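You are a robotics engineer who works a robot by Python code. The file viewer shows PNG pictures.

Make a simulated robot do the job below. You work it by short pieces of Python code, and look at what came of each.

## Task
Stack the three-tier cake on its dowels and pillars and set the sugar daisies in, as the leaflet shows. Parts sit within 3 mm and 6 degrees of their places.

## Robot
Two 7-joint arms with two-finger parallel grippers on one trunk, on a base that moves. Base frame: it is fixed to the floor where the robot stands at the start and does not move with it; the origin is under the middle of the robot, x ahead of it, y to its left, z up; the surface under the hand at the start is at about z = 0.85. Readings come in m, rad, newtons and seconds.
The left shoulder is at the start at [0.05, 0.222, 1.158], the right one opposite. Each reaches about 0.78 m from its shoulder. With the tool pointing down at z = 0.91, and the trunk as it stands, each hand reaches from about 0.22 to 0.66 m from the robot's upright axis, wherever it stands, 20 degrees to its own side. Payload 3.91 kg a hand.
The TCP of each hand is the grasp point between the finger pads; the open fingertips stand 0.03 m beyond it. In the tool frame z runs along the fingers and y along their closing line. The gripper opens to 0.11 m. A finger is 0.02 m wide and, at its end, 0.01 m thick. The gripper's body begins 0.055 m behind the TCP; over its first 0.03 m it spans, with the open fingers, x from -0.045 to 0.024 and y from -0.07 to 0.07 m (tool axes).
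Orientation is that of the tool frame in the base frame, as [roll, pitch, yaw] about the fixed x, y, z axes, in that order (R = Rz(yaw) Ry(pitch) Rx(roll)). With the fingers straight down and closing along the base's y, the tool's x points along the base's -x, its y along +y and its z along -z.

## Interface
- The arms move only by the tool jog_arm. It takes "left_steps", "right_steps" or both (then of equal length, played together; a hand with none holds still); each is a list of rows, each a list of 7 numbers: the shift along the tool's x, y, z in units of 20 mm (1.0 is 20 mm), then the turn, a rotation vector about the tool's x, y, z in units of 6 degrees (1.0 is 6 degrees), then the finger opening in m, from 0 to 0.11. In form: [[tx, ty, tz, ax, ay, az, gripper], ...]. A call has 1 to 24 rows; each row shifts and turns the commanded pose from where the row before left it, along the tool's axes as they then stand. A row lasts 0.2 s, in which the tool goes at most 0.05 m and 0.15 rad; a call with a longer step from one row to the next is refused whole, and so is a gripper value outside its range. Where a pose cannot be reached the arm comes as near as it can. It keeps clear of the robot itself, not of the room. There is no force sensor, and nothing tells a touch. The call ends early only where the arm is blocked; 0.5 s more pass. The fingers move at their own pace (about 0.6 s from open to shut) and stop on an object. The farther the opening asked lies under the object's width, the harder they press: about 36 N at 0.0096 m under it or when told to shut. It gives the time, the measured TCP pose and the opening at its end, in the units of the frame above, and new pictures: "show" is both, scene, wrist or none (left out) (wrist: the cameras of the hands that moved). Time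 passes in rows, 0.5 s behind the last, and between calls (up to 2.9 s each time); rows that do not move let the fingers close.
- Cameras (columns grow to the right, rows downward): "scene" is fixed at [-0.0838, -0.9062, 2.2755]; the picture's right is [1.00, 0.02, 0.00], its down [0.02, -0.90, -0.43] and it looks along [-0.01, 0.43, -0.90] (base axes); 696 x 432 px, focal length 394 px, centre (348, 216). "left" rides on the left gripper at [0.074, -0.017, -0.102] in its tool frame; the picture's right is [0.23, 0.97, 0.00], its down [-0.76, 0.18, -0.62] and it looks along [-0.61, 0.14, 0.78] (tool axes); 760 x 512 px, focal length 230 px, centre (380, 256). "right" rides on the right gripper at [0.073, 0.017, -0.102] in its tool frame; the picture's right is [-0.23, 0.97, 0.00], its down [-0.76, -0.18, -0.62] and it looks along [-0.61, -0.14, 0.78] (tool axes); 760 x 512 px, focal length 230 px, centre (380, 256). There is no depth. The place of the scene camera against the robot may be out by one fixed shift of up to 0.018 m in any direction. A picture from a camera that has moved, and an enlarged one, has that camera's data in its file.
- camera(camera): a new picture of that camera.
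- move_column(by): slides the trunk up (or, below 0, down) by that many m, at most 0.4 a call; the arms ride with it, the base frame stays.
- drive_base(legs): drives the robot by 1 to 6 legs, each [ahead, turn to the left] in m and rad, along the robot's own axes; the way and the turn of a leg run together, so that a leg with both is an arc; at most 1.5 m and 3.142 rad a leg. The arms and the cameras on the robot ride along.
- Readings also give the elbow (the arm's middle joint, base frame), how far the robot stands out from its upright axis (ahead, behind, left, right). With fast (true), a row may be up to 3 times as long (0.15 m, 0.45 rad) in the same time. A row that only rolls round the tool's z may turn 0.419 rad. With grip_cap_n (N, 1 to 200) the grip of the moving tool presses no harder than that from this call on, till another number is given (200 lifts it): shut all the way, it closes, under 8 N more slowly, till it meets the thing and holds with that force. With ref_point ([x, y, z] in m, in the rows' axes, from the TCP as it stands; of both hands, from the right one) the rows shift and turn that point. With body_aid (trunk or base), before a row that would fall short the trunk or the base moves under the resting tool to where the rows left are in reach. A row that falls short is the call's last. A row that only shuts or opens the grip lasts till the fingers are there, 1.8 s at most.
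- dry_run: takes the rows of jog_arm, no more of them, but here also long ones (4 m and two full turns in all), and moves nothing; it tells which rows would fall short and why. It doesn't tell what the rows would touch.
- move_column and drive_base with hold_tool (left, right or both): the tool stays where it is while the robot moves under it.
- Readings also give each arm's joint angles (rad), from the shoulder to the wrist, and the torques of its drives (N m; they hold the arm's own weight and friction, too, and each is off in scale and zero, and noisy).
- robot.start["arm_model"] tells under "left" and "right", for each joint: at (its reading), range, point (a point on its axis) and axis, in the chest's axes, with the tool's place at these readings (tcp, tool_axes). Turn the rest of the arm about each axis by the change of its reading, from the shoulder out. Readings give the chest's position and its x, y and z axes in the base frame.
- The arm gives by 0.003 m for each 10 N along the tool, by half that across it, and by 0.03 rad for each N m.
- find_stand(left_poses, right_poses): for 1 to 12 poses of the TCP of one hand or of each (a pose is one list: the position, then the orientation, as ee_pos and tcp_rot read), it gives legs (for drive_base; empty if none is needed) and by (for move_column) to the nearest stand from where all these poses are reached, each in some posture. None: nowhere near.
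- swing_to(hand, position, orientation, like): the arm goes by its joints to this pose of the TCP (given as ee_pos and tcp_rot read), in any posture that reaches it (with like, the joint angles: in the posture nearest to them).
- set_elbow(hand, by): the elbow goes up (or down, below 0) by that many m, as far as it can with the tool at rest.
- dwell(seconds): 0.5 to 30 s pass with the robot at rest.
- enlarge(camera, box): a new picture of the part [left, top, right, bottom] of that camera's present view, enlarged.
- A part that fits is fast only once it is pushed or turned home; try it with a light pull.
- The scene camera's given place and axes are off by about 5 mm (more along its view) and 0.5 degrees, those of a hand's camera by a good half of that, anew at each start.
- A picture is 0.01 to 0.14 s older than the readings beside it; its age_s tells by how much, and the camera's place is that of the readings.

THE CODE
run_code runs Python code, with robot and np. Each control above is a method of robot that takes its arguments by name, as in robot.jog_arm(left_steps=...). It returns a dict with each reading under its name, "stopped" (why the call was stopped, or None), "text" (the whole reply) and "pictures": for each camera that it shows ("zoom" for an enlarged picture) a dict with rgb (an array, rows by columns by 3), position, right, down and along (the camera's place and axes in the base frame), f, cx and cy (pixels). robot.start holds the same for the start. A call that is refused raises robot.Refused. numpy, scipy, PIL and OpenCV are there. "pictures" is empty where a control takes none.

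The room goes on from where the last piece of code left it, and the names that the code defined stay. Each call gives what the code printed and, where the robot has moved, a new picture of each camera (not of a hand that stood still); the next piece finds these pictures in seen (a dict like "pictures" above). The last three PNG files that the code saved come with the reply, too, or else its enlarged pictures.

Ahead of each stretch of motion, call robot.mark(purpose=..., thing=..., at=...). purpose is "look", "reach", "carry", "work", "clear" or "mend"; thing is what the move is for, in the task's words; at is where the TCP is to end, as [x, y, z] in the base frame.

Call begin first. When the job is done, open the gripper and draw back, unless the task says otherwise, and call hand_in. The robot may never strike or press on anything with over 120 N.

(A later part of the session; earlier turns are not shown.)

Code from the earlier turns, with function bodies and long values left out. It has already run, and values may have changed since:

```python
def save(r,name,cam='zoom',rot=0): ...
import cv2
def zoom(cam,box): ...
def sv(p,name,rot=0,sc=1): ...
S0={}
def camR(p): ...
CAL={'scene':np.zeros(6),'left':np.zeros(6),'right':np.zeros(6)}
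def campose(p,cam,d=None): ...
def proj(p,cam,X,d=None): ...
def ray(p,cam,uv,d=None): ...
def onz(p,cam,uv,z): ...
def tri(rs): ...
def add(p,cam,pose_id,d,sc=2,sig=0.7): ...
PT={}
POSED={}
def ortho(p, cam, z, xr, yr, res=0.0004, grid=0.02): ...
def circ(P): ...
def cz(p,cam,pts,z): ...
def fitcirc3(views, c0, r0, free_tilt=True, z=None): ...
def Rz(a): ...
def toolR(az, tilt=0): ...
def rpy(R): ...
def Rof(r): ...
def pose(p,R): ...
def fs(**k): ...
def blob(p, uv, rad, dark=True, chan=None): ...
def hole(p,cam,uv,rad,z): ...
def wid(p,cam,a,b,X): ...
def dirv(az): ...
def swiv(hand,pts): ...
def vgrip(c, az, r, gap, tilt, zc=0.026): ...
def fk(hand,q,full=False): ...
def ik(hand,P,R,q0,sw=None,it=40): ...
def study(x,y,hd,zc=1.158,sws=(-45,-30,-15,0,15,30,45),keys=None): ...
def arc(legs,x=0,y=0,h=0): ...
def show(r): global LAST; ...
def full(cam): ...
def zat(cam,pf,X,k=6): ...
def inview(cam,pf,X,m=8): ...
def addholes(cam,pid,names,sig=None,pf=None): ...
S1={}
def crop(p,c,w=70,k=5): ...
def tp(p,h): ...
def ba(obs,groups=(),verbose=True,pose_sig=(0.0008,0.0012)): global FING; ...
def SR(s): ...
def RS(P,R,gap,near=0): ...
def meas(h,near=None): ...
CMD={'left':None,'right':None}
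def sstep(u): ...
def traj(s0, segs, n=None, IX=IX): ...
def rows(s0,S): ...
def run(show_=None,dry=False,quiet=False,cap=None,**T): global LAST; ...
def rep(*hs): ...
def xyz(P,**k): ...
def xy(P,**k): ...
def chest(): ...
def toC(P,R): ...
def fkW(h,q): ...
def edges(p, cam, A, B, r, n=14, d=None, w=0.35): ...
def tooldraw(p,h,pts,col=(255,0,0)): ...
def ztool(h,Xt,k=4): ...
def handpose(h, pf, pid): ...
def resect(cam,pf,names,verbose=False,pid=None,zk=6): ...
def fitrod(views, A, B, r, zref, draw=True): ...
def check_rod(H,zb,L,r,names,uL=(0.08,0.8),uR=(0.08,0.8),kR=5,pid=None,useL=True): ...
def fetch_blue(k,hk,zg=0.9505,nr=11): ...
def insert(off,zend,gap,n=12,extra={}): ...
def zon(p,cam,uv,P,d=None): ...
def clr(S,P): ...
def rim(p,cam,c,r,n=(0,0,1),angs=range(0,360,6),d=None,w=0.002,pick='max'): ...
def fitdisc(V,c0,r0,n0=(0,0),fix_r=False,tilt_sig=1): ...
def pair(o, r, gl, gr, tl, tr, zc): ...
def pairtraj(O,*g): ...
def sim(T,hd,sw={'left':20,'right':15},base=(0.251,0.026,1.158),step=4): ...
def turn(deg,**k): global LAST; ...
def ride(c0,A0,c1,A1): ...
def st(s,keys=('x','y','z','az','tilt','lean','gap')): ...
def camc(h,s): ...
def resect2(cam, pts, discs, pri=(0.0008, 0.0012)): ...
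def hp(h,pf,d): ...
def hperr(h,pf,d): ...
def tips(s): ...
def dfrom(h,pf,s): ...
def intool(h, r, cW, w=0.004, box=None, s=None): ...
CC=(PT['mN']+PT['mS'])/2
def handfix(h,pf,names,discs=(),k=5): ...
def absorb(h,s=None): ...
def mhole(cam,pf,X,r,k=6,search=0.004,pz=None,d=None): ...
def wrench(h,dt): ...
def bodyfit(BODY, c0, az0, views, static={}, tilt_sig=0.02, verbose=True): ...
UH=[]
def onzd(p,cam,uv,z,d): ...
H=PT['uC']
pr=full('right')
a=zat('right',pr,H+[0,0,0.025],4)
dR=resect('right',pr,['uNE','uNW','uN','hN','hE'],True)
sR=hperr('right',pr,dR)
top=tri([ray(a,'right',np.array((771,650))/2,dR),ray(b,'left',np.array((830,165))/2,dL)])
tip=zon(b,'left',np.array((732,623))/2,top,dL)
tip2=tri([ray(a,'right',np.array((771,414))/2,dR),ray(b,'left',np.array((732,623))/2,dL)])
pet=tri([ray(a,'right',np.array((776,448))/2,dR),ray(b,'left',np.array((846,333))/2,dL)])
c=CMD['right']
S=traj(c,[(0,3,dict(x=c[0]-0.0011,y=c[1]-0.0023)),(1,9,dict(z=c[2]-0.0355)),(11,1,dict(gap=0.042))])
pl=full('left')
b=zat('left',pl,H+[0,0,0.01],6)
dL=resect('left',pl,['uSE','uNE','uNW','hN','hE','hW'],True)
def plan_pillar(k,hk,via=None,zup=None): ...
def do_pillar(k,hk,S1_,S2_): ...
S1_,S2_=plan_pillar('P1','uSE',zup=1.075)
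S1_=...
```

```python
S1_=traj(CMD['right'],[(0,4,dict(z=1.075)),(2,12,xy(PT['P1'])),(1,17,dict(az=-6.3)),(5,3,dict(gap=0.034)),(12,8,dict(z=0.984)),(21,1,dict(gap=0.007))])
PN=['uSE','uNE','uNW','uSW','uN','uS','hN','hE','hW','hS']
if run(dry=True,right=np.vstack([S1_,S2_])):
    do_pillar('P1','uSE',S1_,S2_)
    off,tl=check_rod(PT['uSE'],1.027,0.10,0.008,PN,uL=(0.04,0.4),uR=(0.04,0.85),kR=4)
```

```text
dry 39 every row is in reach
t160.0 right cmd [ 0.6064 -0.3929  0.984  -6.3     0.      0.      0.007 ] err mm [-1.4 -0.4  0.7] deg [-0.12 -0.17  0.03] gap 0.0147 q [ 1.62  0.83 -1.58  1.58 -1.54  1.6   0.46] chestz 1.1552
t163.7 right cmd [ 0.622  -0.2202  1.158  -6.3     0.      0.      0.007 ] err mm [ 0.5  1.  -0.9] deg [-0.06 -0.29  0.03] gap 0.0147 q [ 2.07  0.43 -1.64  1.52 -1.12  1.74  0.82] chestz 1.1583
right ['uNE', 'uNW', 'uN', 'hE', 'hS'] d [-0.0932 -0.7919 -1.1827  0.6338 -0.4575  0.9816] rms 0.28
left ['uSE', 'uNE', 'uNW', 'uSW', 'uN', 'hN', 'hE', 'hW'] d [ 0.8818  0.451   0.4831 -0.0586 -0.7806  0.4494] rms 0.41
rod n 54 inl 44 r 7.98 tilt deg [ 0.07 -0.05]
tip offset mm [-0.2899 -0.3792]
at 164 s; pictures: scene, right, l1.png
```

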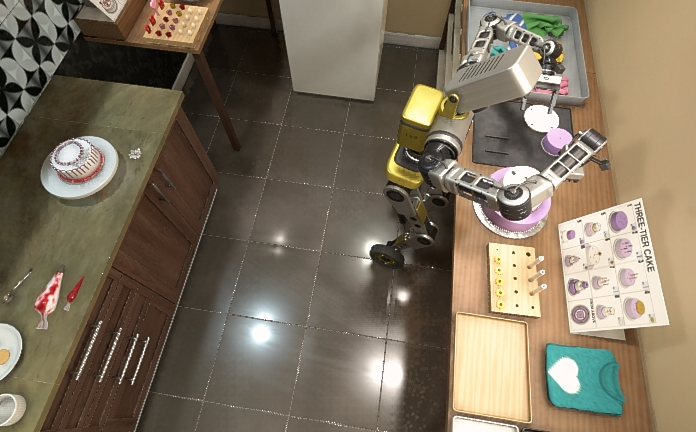

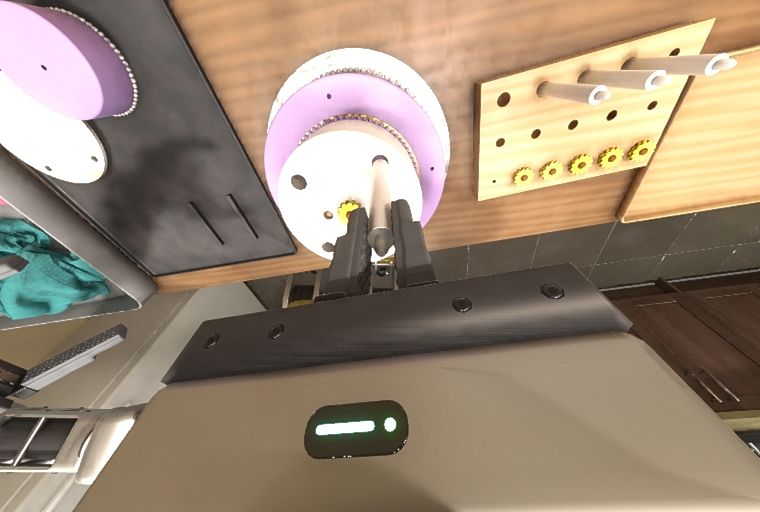

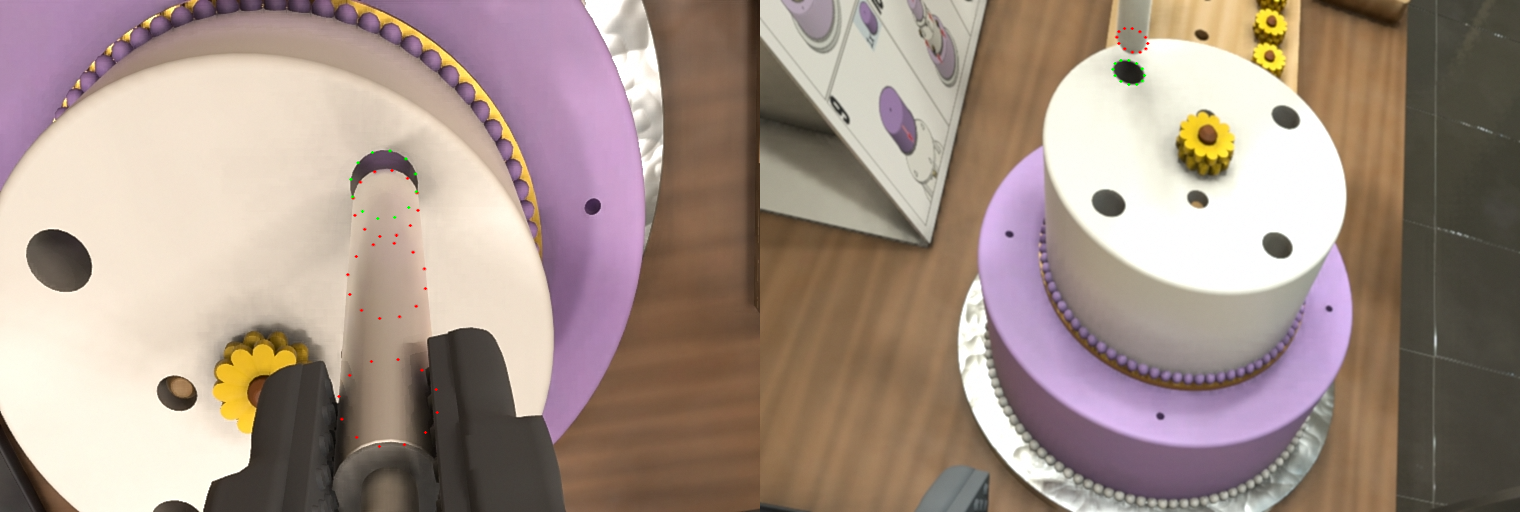

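```python
insert(off,1.0778,0.032,n=13)
pl=full('left'); pr=full('right'); a=ztool('right',[0,0,0.03],3); sv(a,'l1.png',0,1.5)
dR=resect('right',pr,PN,True); print(proj(a,'right',np.r_[PT['uSE'][:2],1.083],dR)*1.5)
```

```text
t166.8 right cmd [ 0.6223 -0.2198  1.0778 -6.3     0.      0.      0.032 ] err mm [ 0.3  0.7 -0.8] deg [-0.06 -0.29  0.03] gap 0.0314 q [ 1.94  0.47 -1.7   1.65 -1.24  1.59  0.88] chestz 1.1583
right ['uNE', 'uSW', 'hE', 'hS'] d [-0.1933 -0.3342  0.2431  0.2154 -0.3499  0.5977] rms 0.32
[577.6872 548.0163]
at 167 s; pictures: scene, right, l1.png
```

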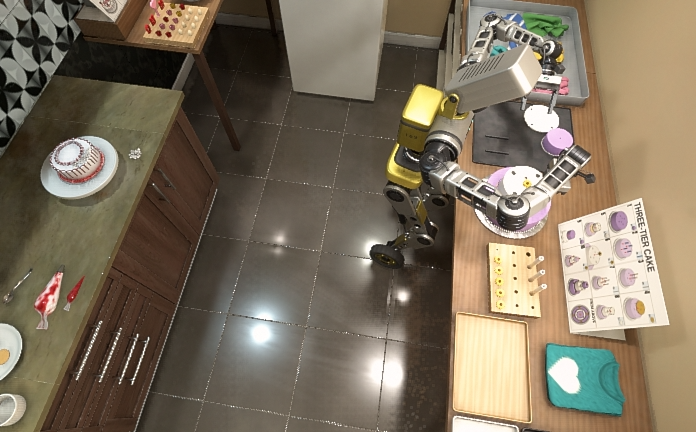

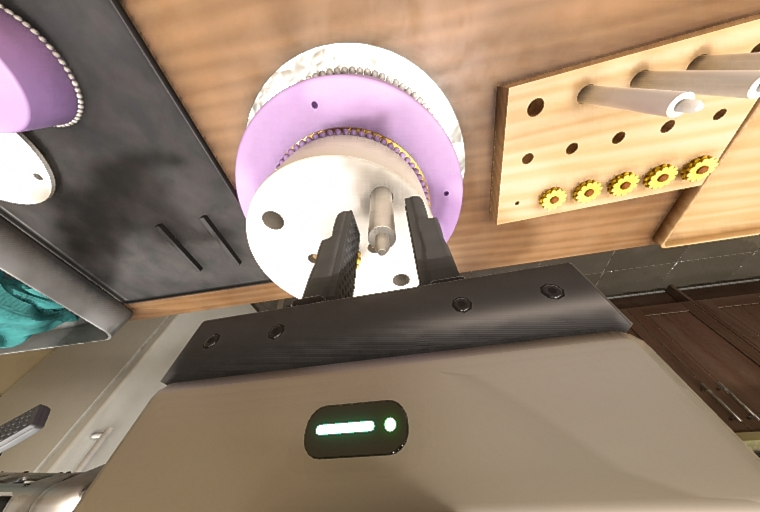

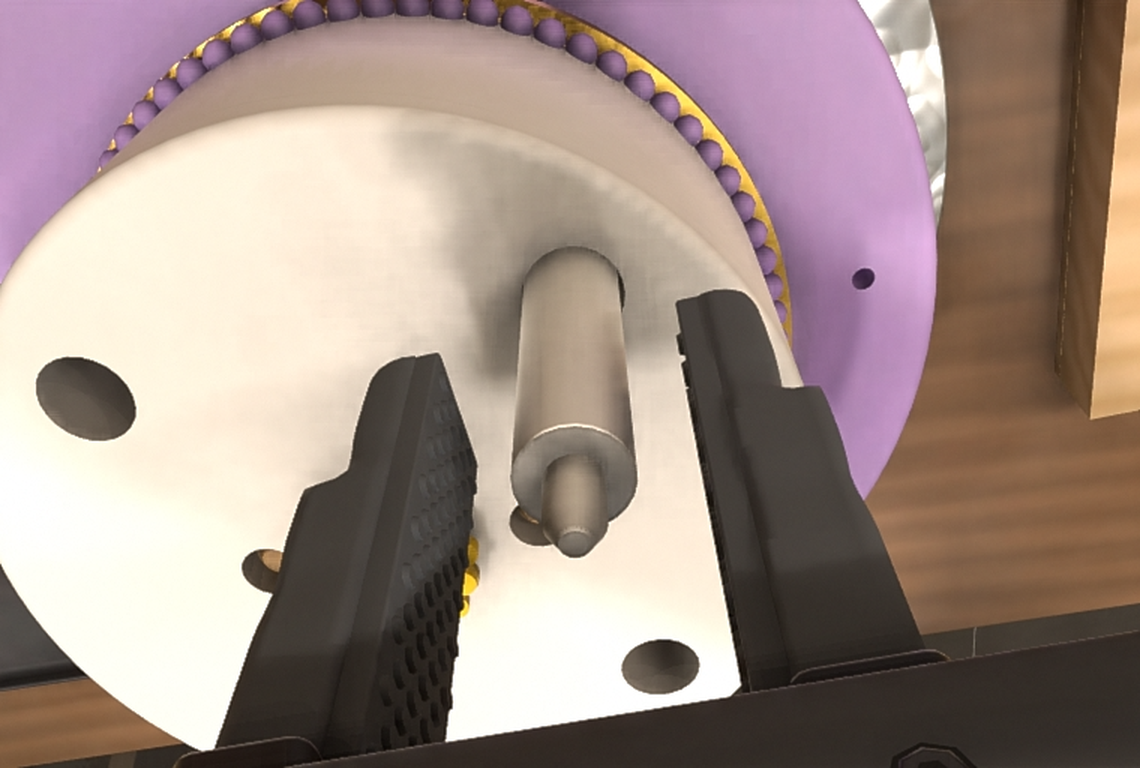

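```python
def plan_pillar(k,hk,via=None):
    B=PT[k]; H=PT[hk]; zg=0.984; c=CMD['right']; n=int(6+np.linalg.norm((B-c[:3])[:2])/0.055)
    S1_=traj(c,[(0,5,dict(z=1.128)),(4,n,xy(B,az=-6.3,gap=0.034)),(n-1,10,dict(z=zg)),(n+10,1,dict(gap=0.007))])
    m=int(6+np.linalg.norm((H-B)[:2])/0.04); segs=[(0,11,dict(z=1.174)),(6,m,dict(y=H[1]-0.0006)),(m+3,4,dict(z=1.158))]
    segs+=[(6,m,dict(x=H[0]-0.0003))] if via is None else [(5,m//2+1,dict(x=via)),(m+2,6,dict(x=H[0]-0.0003))]
    S2_=traj(S1_[-1],segs)
    Q=np.vstack([np.linspace(S2_[i,:3],S2_[i+1,:3],8) for i in range(len(S2_)-1)]); rr=np.linalg.norm(Q[:,:2]-CC[:2],axis=1); foot=Q[:,2]-0.131
    print('rows',len(S1_),len(S2_),'foot over tiers',(foot[rr<0.14].min()-0.941).round(3),(foot[rr<0.1].min()-1.015).round(3),{u_:round(clr(S2_,PT[u_]),3) for u_ in ('uSE','uNE','uNW','uSW','uC') if u_!=hk})
    dd=np.linalg.norm(S1_[:,:2]-B[:2],axis=1); r1=np.linalg.norm(S1_[:,:2]-CC[:2],axis=1); mv=np.linalg.norm(S1_[:,:2]-c[:2],axis=1)>0.003
    print('side offset when tips reach pin height',dd[S1_[:,2]<1.03].max().round(4),'tips over cake pins',(S1_[mv&(r1<0.11),2].min()-0.03-1.083).round(3))
    return S1_,S2_
S1_,S2_=plan_pillar('P2','uNE',via=0.662); print(np.round(S2_[:,:3],3).T)
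ok=run(dry=True,right=np.vstack([S1_,S2_])); sv(a,'l1.png',0,0.2)
```

```text
rows 21 21 foot over tiers 0.086 0.012 {'uSE': np.float64(0.04), 'uNW': np.float64(0.089), 'uSW': np.float64(0.125), 'uC': np.float64(0.062)}
side offset when tips reach pin height 0.0 tips over cake pins 0.015
[[ 0.601  0.601  0.601  0.601  0.601  0.604  0.613  0.625  0.638  0.651  0.659  0.662  0.662  0.662  0.662  0.66   0.655  0.647  0.64   0.635  0.633]
 [-0.443 -0.443 -0.443 -0.443 -0.443 -0.443 -0.438 -0.425 -0.403 -0.375 -0.342 -0.306 -0.268 -0.232 -0.199 -0.171 -0.149 -0.136 -0.131 -0.131 -0.131]
 [ 0.988  0.999  1.017  1.04   1.065  1.093  1.118  1.141  1.159  1.17   1.174  1.174  1.174  1.174  1.174  1.174  1.172  1.166  1.16   1.158  1.158]]
dry 42 every row is in reach
at 167 s; pictures: scene, l1.png
```

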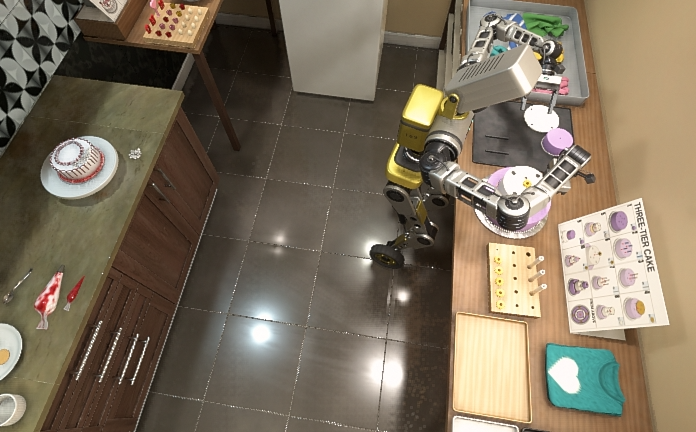

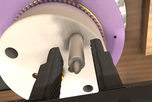

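```python
do_pillar('P2','uNE',S1_,S2_); PN.remove('uSE')
off,tl=check_rod(PT['uNE'],1.027,0.10,0.008,PN,uL=(0.04,0.5),uR=(0.04,0.85),kR=4)
```

```text
t171.4 right cmd [ 0.6013 -0.4426  0.984  -6.3     0.      0.      0.007 ] err mm [-1.3 -0.4 -1.2] deg [-0.06 -0.17  0.09] gap 0.0149 q [ 1.76  0.87 -1.81  1.47 -1.44  1.5   0.29] chestz 1.1584
t175.9 right cmd [ 0.6326 -0.1314  1.158  -6.3     0.      0.      0.007 ] err mm [-0.3  0.9 -0.7] deg [-0.06 -0.11  0.21] gap 0.0149 q [ 2.08  0.21 -1.61  1.44 -1.08  1.7   0.97] chestz 1.157
right ['uSW', 'uS', 'hN', 'hE'] d [-0.5809 -0.3609 -0.0141  0.0553  0.0888 -0.7665] rms 0.18
left ['uNE', 'uNW', 'uSW', 'uN', 'hN', 'hE', 'hW'] d [ 0.6885  0.2585  0.4631 -0.1077 -0.7387  0.7976] rms 0.24
rod n 80 inl 54 r 7.53 tilt deg [-0.14 -0.27]
tip offset mm [0.5681 0.4027]
at 176 s; pictures: scene, right, l1.png
```

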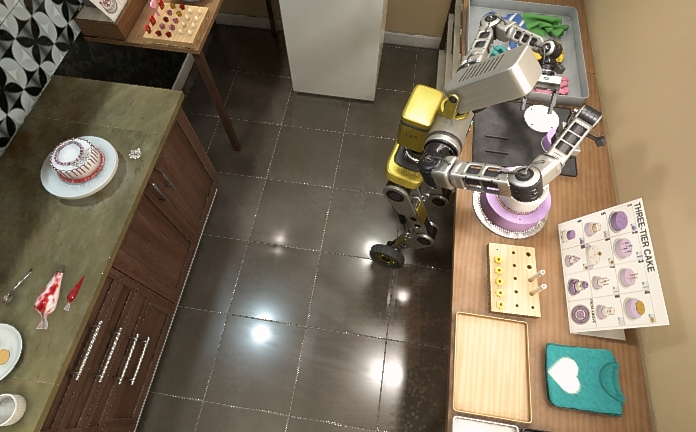

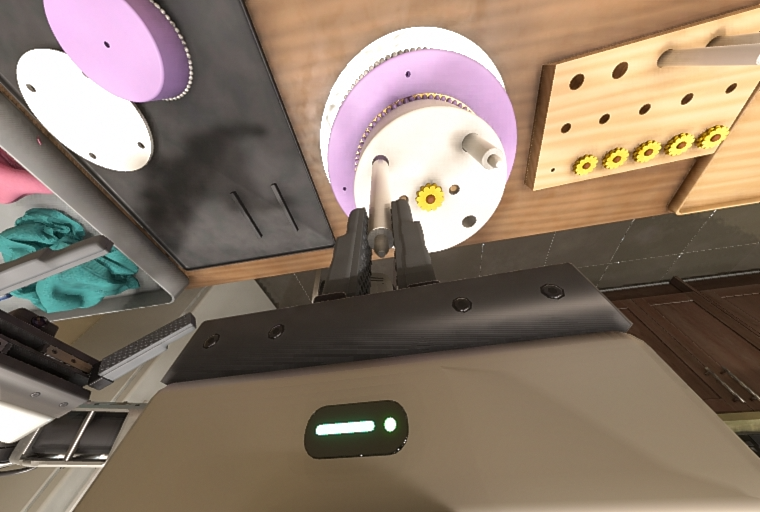

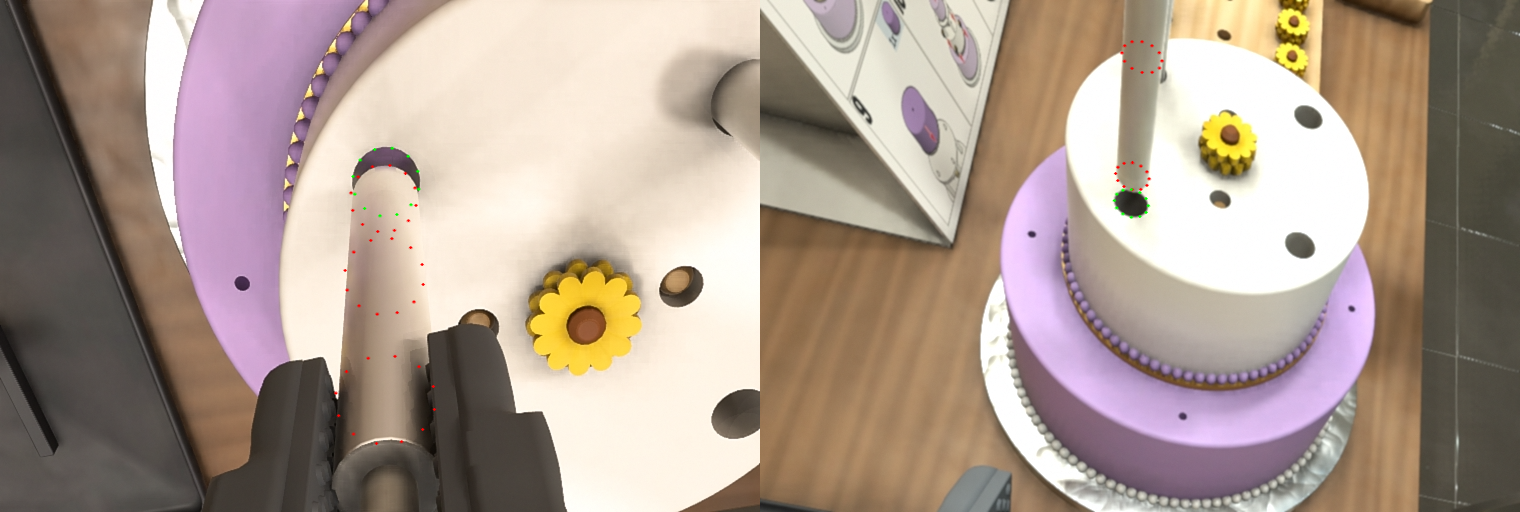

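```python
def seat_pillar(off,hk):
    insert(np.array(off),1.0778,0.032,n=13)
    pr=full('right'); a=ztool('right',[0,0,0.03],3); dR=resect('right',pr,[k for k in PN if k!=hk]); im=a['rgb'].copy()
    u_=proj(a,'right',np.r_[PT[hk][:2],1.083],dR); cv2.circle(im,(int(u_[0]),int(u_[1])),2,(255,0,0),-1); sv(im,'l1.png')
seat_pillar([0.00055,0.0001],'uNE'); PN.remove('uNE')
S1_,S2_=plan_pillar('P3','uNW'); ok=run(dry=True,right=np.vstack([S1_,S2_]))
```

```text
t179.0 right cmd [ 0.632  -0.1315  1.0778 -6.3     0.      0.      0.032 ] err mm [-0.5  1.  -2.4] deg [-0.06 -0.11  0.09] gap 0.032 q [ 1.96  0.24 -1.69  1.58 -1.2   1.55  1.03] chestz 1.157
rows 23 22 foot over tiers 0.086 0.012 {'uSE': np.float64(0.064), 'uNE': np.float64(0.087), 'uSW': np.float64(0.022), 'uC': np.float64(0.032)}
side offset when tips reach pin height 0.0 tips over cake pins 0.015
dry 45 every row is in reach
at 179 s; pictures: scene, right, l1.png
```

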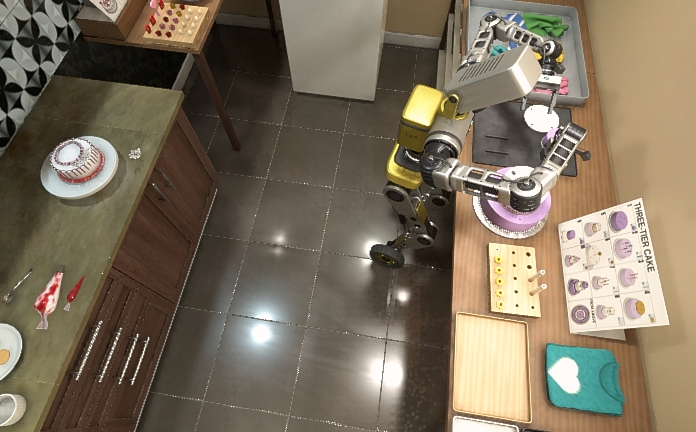

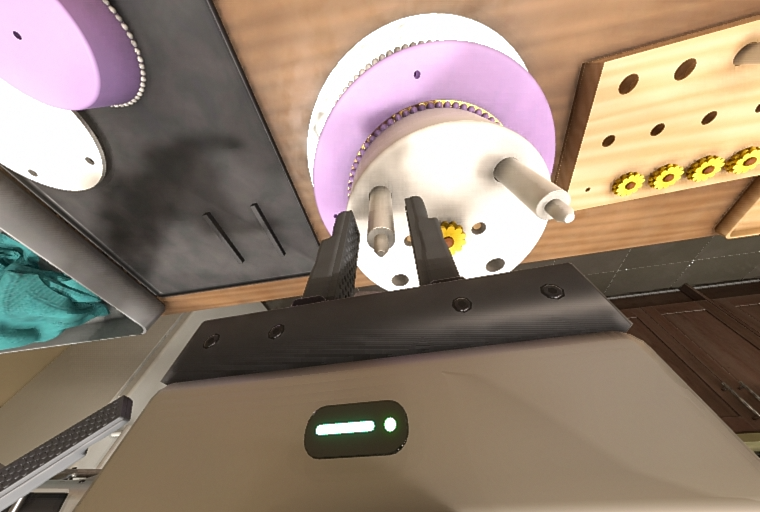

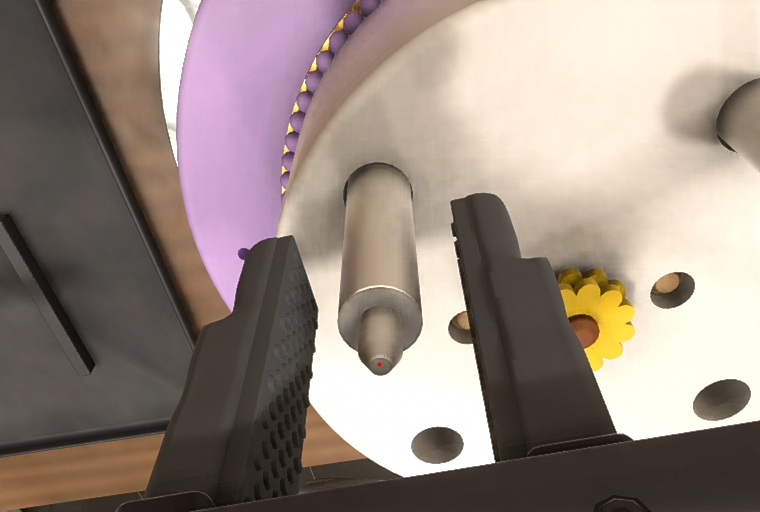

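```python
do_pillar('P3','uNW',S1_,S2_)
off,tl=check_rod(PT['uNW'],1.027,0.10,0.008,PN,uL=(0.04,0.5),uR=(0.04,0.85),kR=4)
```

```text
t184.4 right cmd [ 0.596  -0.4921  0.984  -6.3     0.      0.      0.007 ] err mm [-0.5 -0.9 -2.2] deg [-0.17 -0.   -0.15] gap 0.0148 q [ 1.75  0.9  -1.81  1.34 -1.44  1.5   0.13] chestz 1.1611
t189.1 right cmd [ 0.544  -0.1209  1.158  -6.3     0.      0.      0.007 ] err mm [ 0.3  0.6 -1.6] deg [-0.17 -0.   -0.15] gap 0.0148 q [ 2.22  0.35 -1.64  1.82 -0.94  1.58  1.17] chestz 1.1579
right ['uSW', 'uN', 'uS', 'hN'] d [-0.3874  0.568  -0.5096 -0.1886 -0.6345 -1.054 ] rms 0.33
left ['uNW', 'uSW', 'uN', 'hN', 'hE', 'hW'] d [ 0.6572  0.2694  0.3695 -0.1666 -0.6857  0.841 ] rms 0.27
rod n 80 inl 52 r 7.96 tilt deg [-0.04  0.22]
tip offset mm [ 0.3316 -0.2902]
at 189 s; pictures: scene, right, l1.png
```

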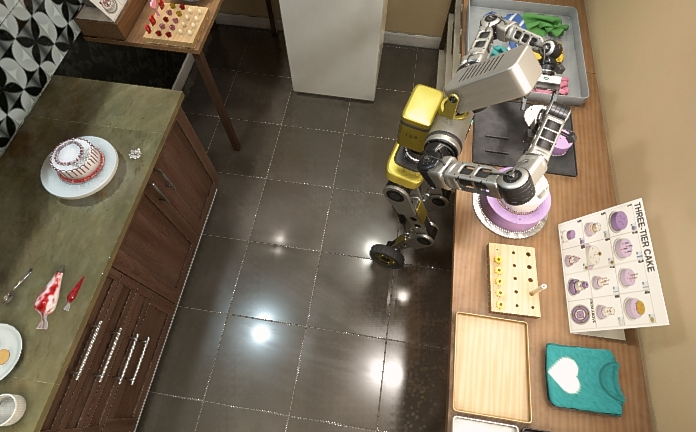

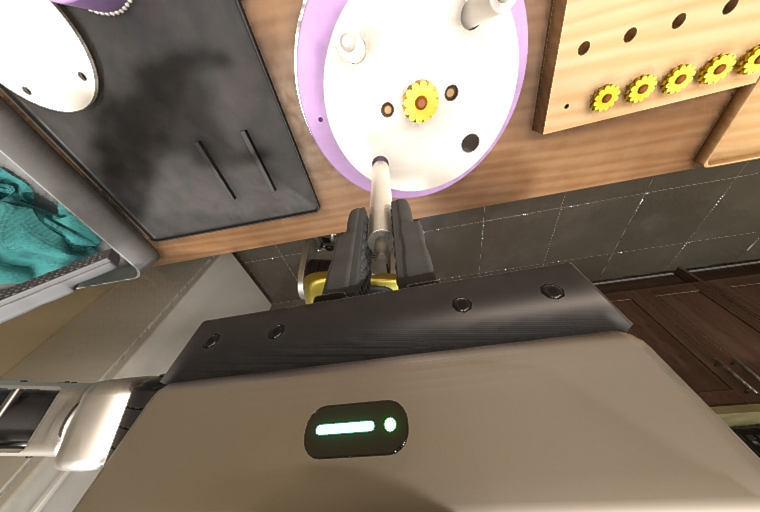

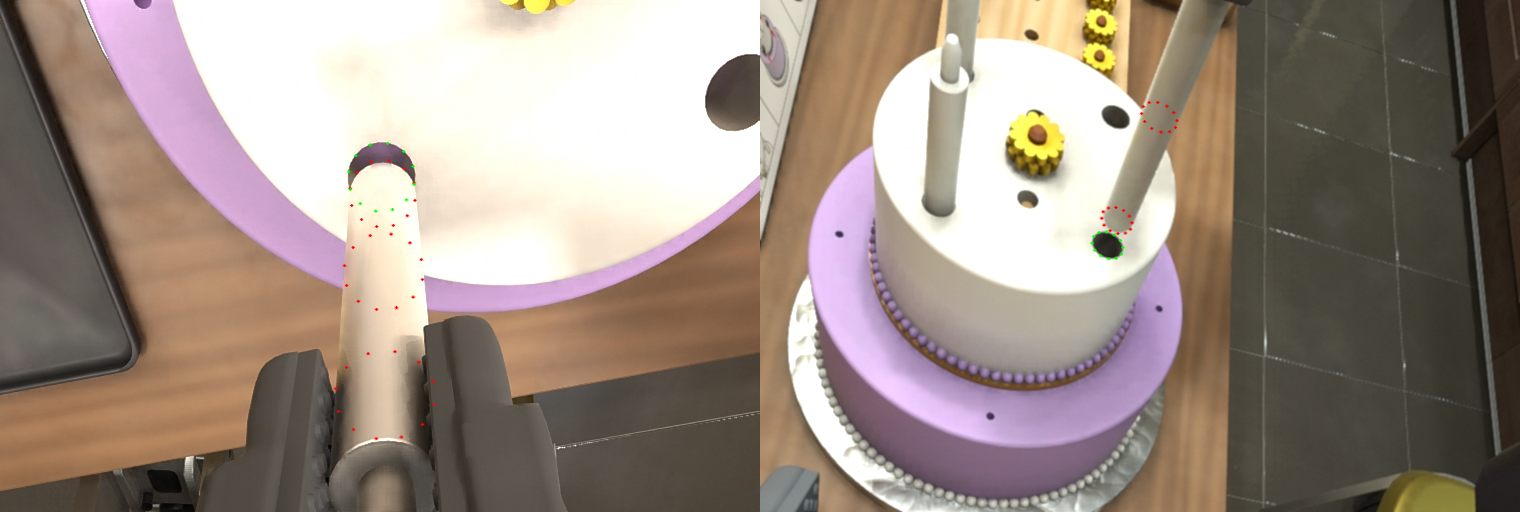

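```python
seat_pillar(off,'uNW'); PN.remove('uNW')
S1_,S2_=plan_pillar('P4','uSW'); ok=run(dry=True,right=np.vstack([S1_,S2_]))
```

```text
t192.2 right cmd [ 0.5437 -0.1206  1.0778 -6.3     0.      0.      0.032 ] err mm [ 0.1 -0.1 -1.8] deg [-0.17 -0.11 -0.15] gap 0.0319 q [ 2.12  0.35 -1.75  1.96 -1.08  1.41  1.24] chestz 1.1576
rows 24 21 foot over tiers 0.086 0.012 {'uSE': np.float64(0.086), 'uNE': np.float64(0.127), 'uNW': np.float64(0.09), 'uC': np.float64(0.064)}
side offset when tips reach pin height 0.0 tips over cake pins 0.015
Traceback (most recent call last):
  File "code79", line 3, in <module>
    S1_,S2_=plan_pillar('P4','uSW'); ok=run(dry=True,right=np.vstack([S1_,S2_]))
                                        ~~~^^^^^^^^^^^^^^^^^^^^^^^^^^^^^^^^^^^^^
  File "code22", line 72, in run
    assert a<0.05 and (np.linalg.norm(r[~roll,3:6],axis=1)*np.radians(6)<0.15).all(),(h,a,b)
           ^^^^^^^^^^^^^^^^^^^^^^^^^^^^^^^^^^^^^^^^^^^^^^^^^^^^^^^^^^^^^^^^^^^^^^^^^
AssertionError: ('right', np.float64(0.051115658361744275), np.float64(0.0))
at 192 s; pictures: scene, right, l1.png
```

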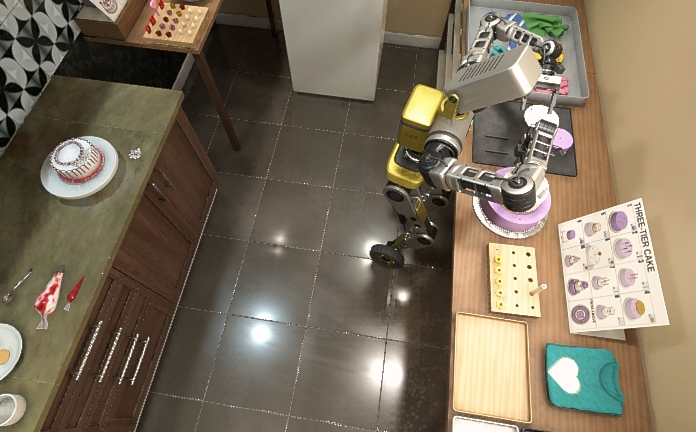

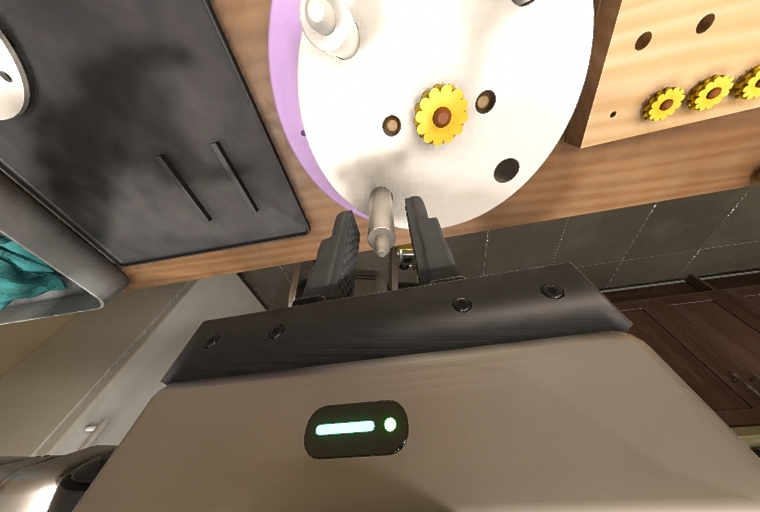

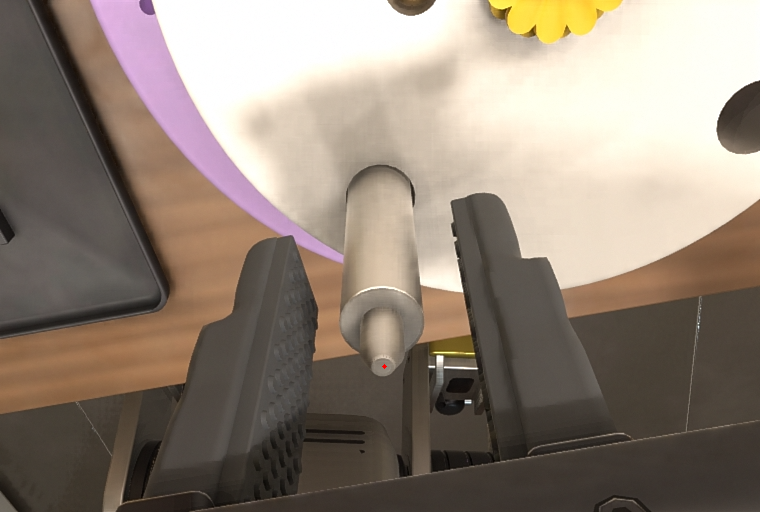

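```python
S1_=traj(CMD['right'],[(0,5,dict(z=1.128)),(4,15,xy(PT['P4'],gap=0.034)),(13,9,dict(z=0.984)),(23,1,dict(gap=0.007))])
dd=np.linalg.norm(S1_[:,:2]-PT['P4'][:2],axis=1); print(np.round(np.c_[dd,S1_[:,2]-0.03][14:],3).T)
assert dd[S1_[:,2]-0.03<1.0].max()<0.002
if run(dry=True,right=np.vstack([S1_,S2_])):
    do_pillar('P4','uSW',S1_,S2_)
    off,tl=check_rod(PT['uSW'],1.027,0.10,0.008,PN,uL=(0.04,0.4),uR=(0.04,0.85),kR=4)
```

```text
[[0.07  0.04  0.018 0.005 0.    0.    0.    0.    0.    0.   ]
 [1.081 1.062 1.039 1.013 0.99  0.971 0.958 0.954 0.954 0.954]]
dry 45 every row is in reach
t197.4 right cmd [ 0.5909 -0.5421  0.984  -6.3     0.      0.      0.007 ] err mm [-0.3  0.9 -1.4] deg [-0.   -0.17  0.09] gap 0.0149 q [ 1.78  0.89 -1.89  1.15 -1.39  1.48 -0.05] chestz 1.16
t201.9 right cmd [ 0.5336 -0.2095  1.158  -6.3     0.      0.      0.007 ] err mm [-1.4  1.4 -2.8] deg [-0.   -0.06  0.09] gap 0.0149 q [ 2.24  0.61 -1.7   1.9  -0.97  1.65  0.98] chestz 1.1568
right ['uN', 'uS', 'hS'] d [-0.0367 -0.4231  1.3172 -0.5926 -0.0203 -0.1939] rms 0.40
left ['uSW', 'uN', 'hN', 'hE', 'hW'] d [ 0.6972  0.2329  0.3786 -0.2617 -0.5812  0.8172] rms 0.32
rod n 77 inl 48 r 8.00 tilt deg [-0.07 -0.02]
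tip offset mm [-0.106  -0.1824]
at 202 s; pictures: scene, right, l1.png
```

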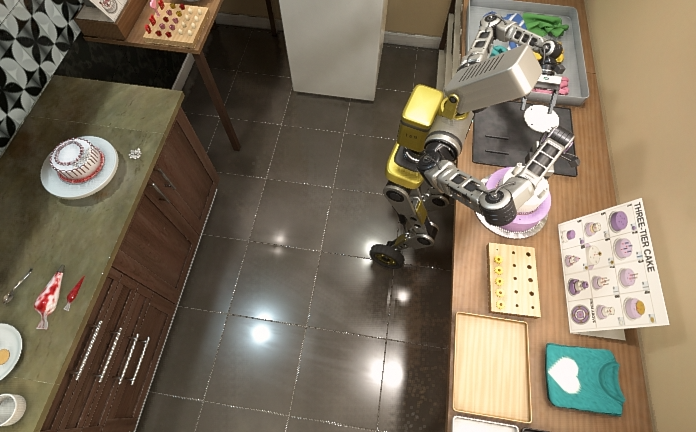

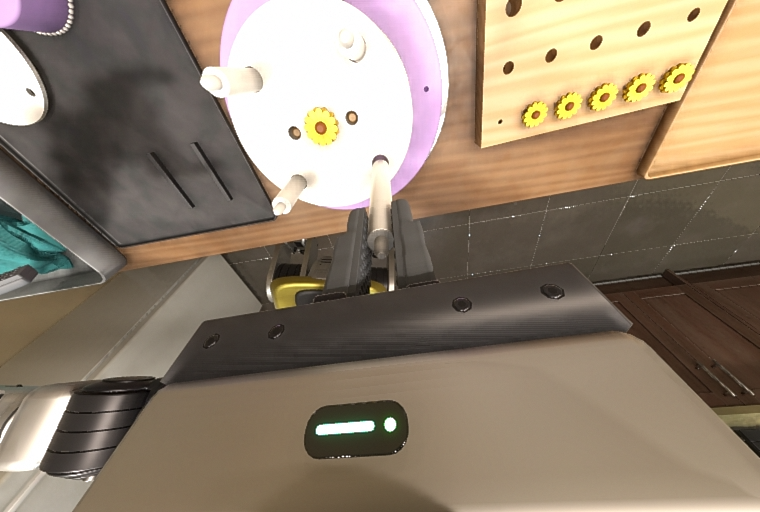

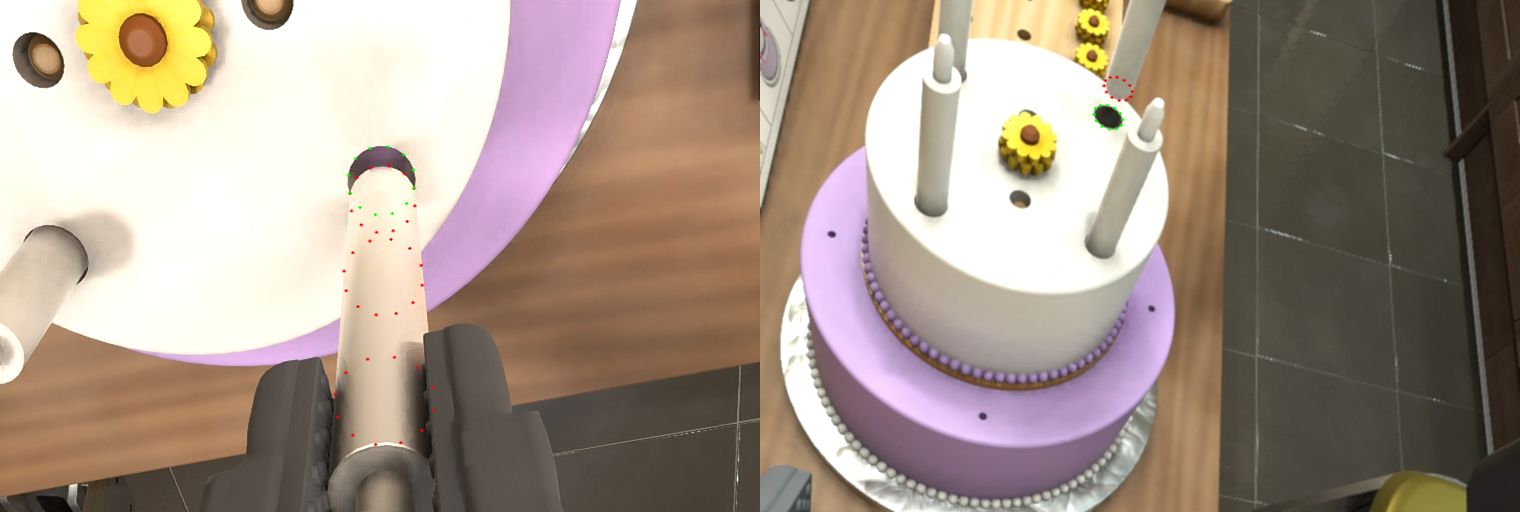

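```python
insert(off,1.079,0.032,n=13); PN.remove('uSW')
pr=full('right'); a=ztool('right',[0,0,0.03],3); dR=resect('right',pr,PN,True); sR=hperr('right',pr,dR); im=a['rgb'].copy()
u_=proj(a,'right',np.r_[PT['uSW'][:2],1.083],dR); cv2.circle(im,(int(u_[0]),int(u_[1])),2,(255,0,0),-1); sv(im,'l1.png')
PC=np.mean([PT[k] for k in ('w1','w2','w3','w4')],0)
print(PC,[(k,round(np.linalg.norm(PT[k]-PC)*1e3,2),round(np.degrees(np.arctan2(*(PT[k]-PC)[1::-1])),2)) for k in ('w1','w2','w3','w4')])
V=[]
for p,cam,pid in [(S1['sc'],'scene',None),(S0['scD'],'scene',None),(S0['R5'],'right','r0')]:
    d=CAL[cam]+(POSED[pid] if pid else 0); V+=[ray(p,cam,uv,d) for uv in rim(p,cam,PC,0.076,d=d)]
print(fitdisc(V,PC,0.076,tilt_sig=0.002))
# rail end and bin wall in the tray frame about the plate
for nm,p,cam,d,uv,z in [('rail far end top S',S0['scA'],'scene',None,(1067,455),0.862),('rail far top N',S0['scA'],'scene',None,(1066,441),0.862),('rail near bottom S',S0['R5'],'right',CAL['right']+POSED['r0'],(303,445),0.8533),('bin',S0['scG'],'scene',None,(700,724),0.911)]:
    print(nm,(onzd(p,cam,np.array(uv)/2,z,d)-PC)@Rz(-8.4))
# plate thickness
o,v=ray(S0['R5'],'right',np.array((520,350))/2,CAL['right']+POSED['r0']); t=np.roots([v[:2]@v[:2],2*v[:2]@(o-PC)[:2],((o-PC)[:2]**2).sum()-0.076**2]).min(); print('under edge',o+t*v)
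```

```text
t205.0 right cmd [ 0.5337 -0.2093  1.079  -6.3     0.      0.      0.032 ] err mm [ 0.  -0.1 -2.4] deg [-0.   -0.17  0.09] gap 0.0316 q [ 2.12  0.64 -1.8   2.04 -1.13  1.48  1.04] chestz 1.159
right ['uN', 'uS', 'hS'] d [ 0.0291  0.909   0.1974 -1.0087 -0.0148  0.1676] rms 0.31
right true-cmd [ 0.26  0.44 -2.23 -0.   -0.17  0.14]
[0.7921 0.2643 0.8676] [('w1', np.float64(63.07), np.float64(125.54)), ('w2', np.float64(63.07), np.float64(35.55)), ('w3', np.float64(63.07), np.float64(-144.47)), ('w4', np.float64(63.08), np.float64(-54.46))]
(array([0.792 , 0.2639, 0.868 , 0.0762, 0.0002, 0.0002]), 180, 172)
rail far end top S [ 0.0742 -0.0655 -0.0056]
rail far top N [ 0.0743 -0.059  -0.0056]
rail near bottom S [-0.0248 -0.0652 -0.0143]
bin [-0.0417  0.1073  0.0434]
under edge [0.7305 0.2198 0.8624]
at 205 s; pictures: scene, right, l1.png
```

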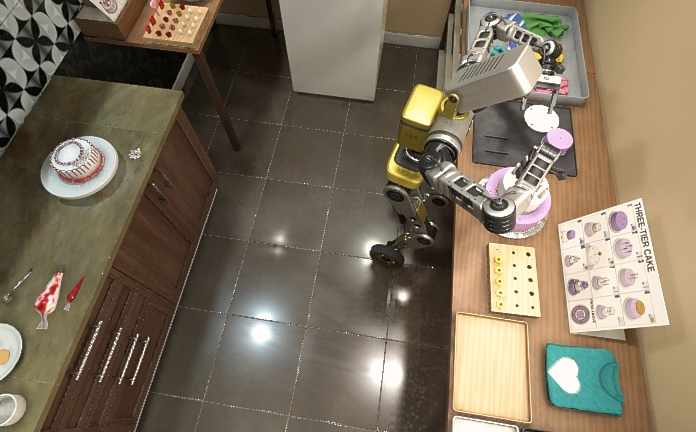

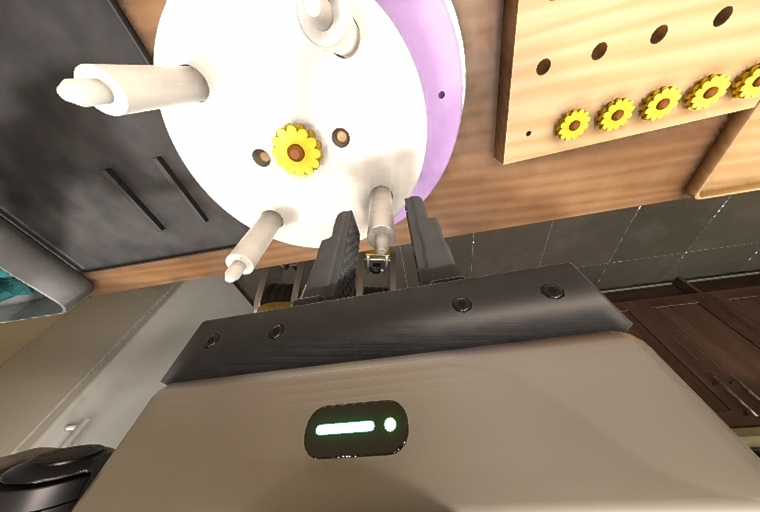

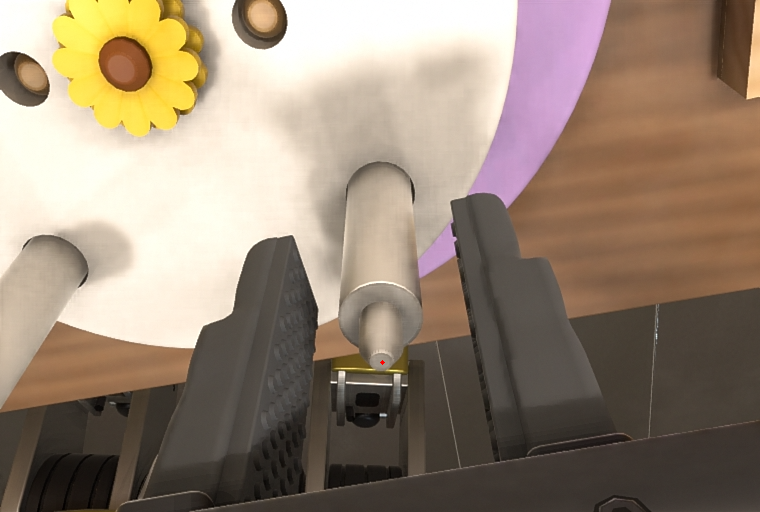

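```python
absorb('right',sR)
robot.mark(purpose='clear',thing='pillar',at=[CMD['right'][0],CMD['right'][1],1.14])
run(right=traj(CMD['right'],[(0,5,dict(z=1.14))]))
PC=np.array([0.792,0.264,0.868]); PA=80.55; gP=(0.0762,0.10,0.046,15,15,0.0272)
op=np.array([PC[0],PC[1],0.8622,PA,0.004,0.004,0,0]); P_=pair(op,*gP); print(P_,tips(P_['left']),tips(P_['right']))
robot.mark(purpose='reach',thing='white plate',at=P_['right'][:3].tolist())
ride(*turn(30))
T={}
T['left']=traj(CMD['left'],[(0,16,st(P_['left'],('x','y','az','tilt','lean','gap'))),(6,16,dict(z=P_['left'][2]+0.012))])
T['right']=traj(CMD['right'],[(0,16,st(P_['right'],('x','y','az','tilt','lean','gap'))),(6,16,dict(z=P_['right'][2]+0.012))])
print('cam gap',min(np.linalg.norm(camc('left',a_)-camc('right',b_)) for a_,b_ in zip(T['left'],T['right'])))
print(np.round(T['right'][:,:3],3).T,np.round(T['left'][:,:3],3).T)
ok=run(dry=True,**T)
```

```text
t206.4 right cmd [ 0.5339 -0.209   1.14   -6.3021 -0.1702  0.111   0.032 ] err mm [-2.  -0.2  0.8] deg [-0.   -0.   -0.02] gap 0.0316 q [ 2.21  0.62 -1.71  1.93 -1.    1.61  1.  ] chestz 1.159
{'left': array([  0.8048,   0.3407,   0.8859, 260.55  ,  15.    ,   0.    ,   0.1   ]), 'right': array([ 0.7767,  0.1722,  0.8859, 80.55  , 15.    ,  0.    ,  0.046 ])} [[0.8513 0.3155 0.8595]
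 [0.7526 0.3319 0.8595]
 [0.8544 0.3342 0.8544]
 [0.7557 0.3506 0.8544]] [[0.7569 0.193  0.8595]
 [0.8022 0.1854 0.8595]
 [0.7538 0.1743 0.8544]
 [0.7991 0.1668 0.8544]]
stopped None chest [0.2502 0.0261 1.159 ] 7.359527997336024
t208.4 left cmd [  0.536    0.2903   1.13   290.3348  52.       0.       0.09  ] err mm [-0.1 -0.9  0.1] deg [-0.01 -0.03  0.32] gap 0.0895 q [ 2.08  1.64 -1.71  2.25 -0.78  1.16 -0.72] chestz 1.159
t208.4 right cmd [ 0.6138 -0.035   1.14   23.8249 -0.1702  0.111   0.032 ] err mm [-0.8 -0.4  0.7] deg [ 0.01 -0.06 -0.08] gap 0.0316 q [ 2.21  0.62 -1.71  1.93 -1.    1.61  1.  ] chestz 1.159
cam gap 0.07229712135347863
[[ 0.615  0.62   0.628  0.638  0.65   0.664  0.679  0.695  0.711  0.726  0.741  0.753  0.763  0.771  0.775  0.777  0.777  0.777  0.777  0.777  0.777  0.777]
 [-0.033 -0.027 -0.018 -0.005  0.011  0.029  0.048  0.069  0.089  0.108  0.126  0.142  0.155  0.164  0.17   0.172  0.172  0.172  0.172  0.172  0.172  0.172]
 [ 1.14   1.14   1.14   1.14   1.14   1.14   1.138  1.131  1.12   1.105  1.086  1.065  1.043  1.019  0.995  0.973  0.952  0.933  0.918  0.907  0.9    0.898]] [[0.539 0.546 0.559 0.575 0.596 0.619 0.644 0.67  0.697 0.722 0.745 0.765 0.782 0.795 0.802 0.805 0.805 0.805 0.805 0.805 0.805 0.805]
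 [0.291 0.292 0.295 0.298 0.302 0.306 0.311 0.316 0.32  0.325 0.329 0.333 0.336 0.339 0.34  0.341 0.341 0.341 0.341 0.341 0.341 0.341]
 [1.13  1.13  1.13  1.13  1.13  1.13  1.128 1.121 1.11  1.096 1.078 1.058 1.037 1.014 0.991 0.97  0.95  0.932 0.917 0.907 0.9   0.898]]
dry 22 every row is in reach
at 208 s; pictures: scene, right, left
```

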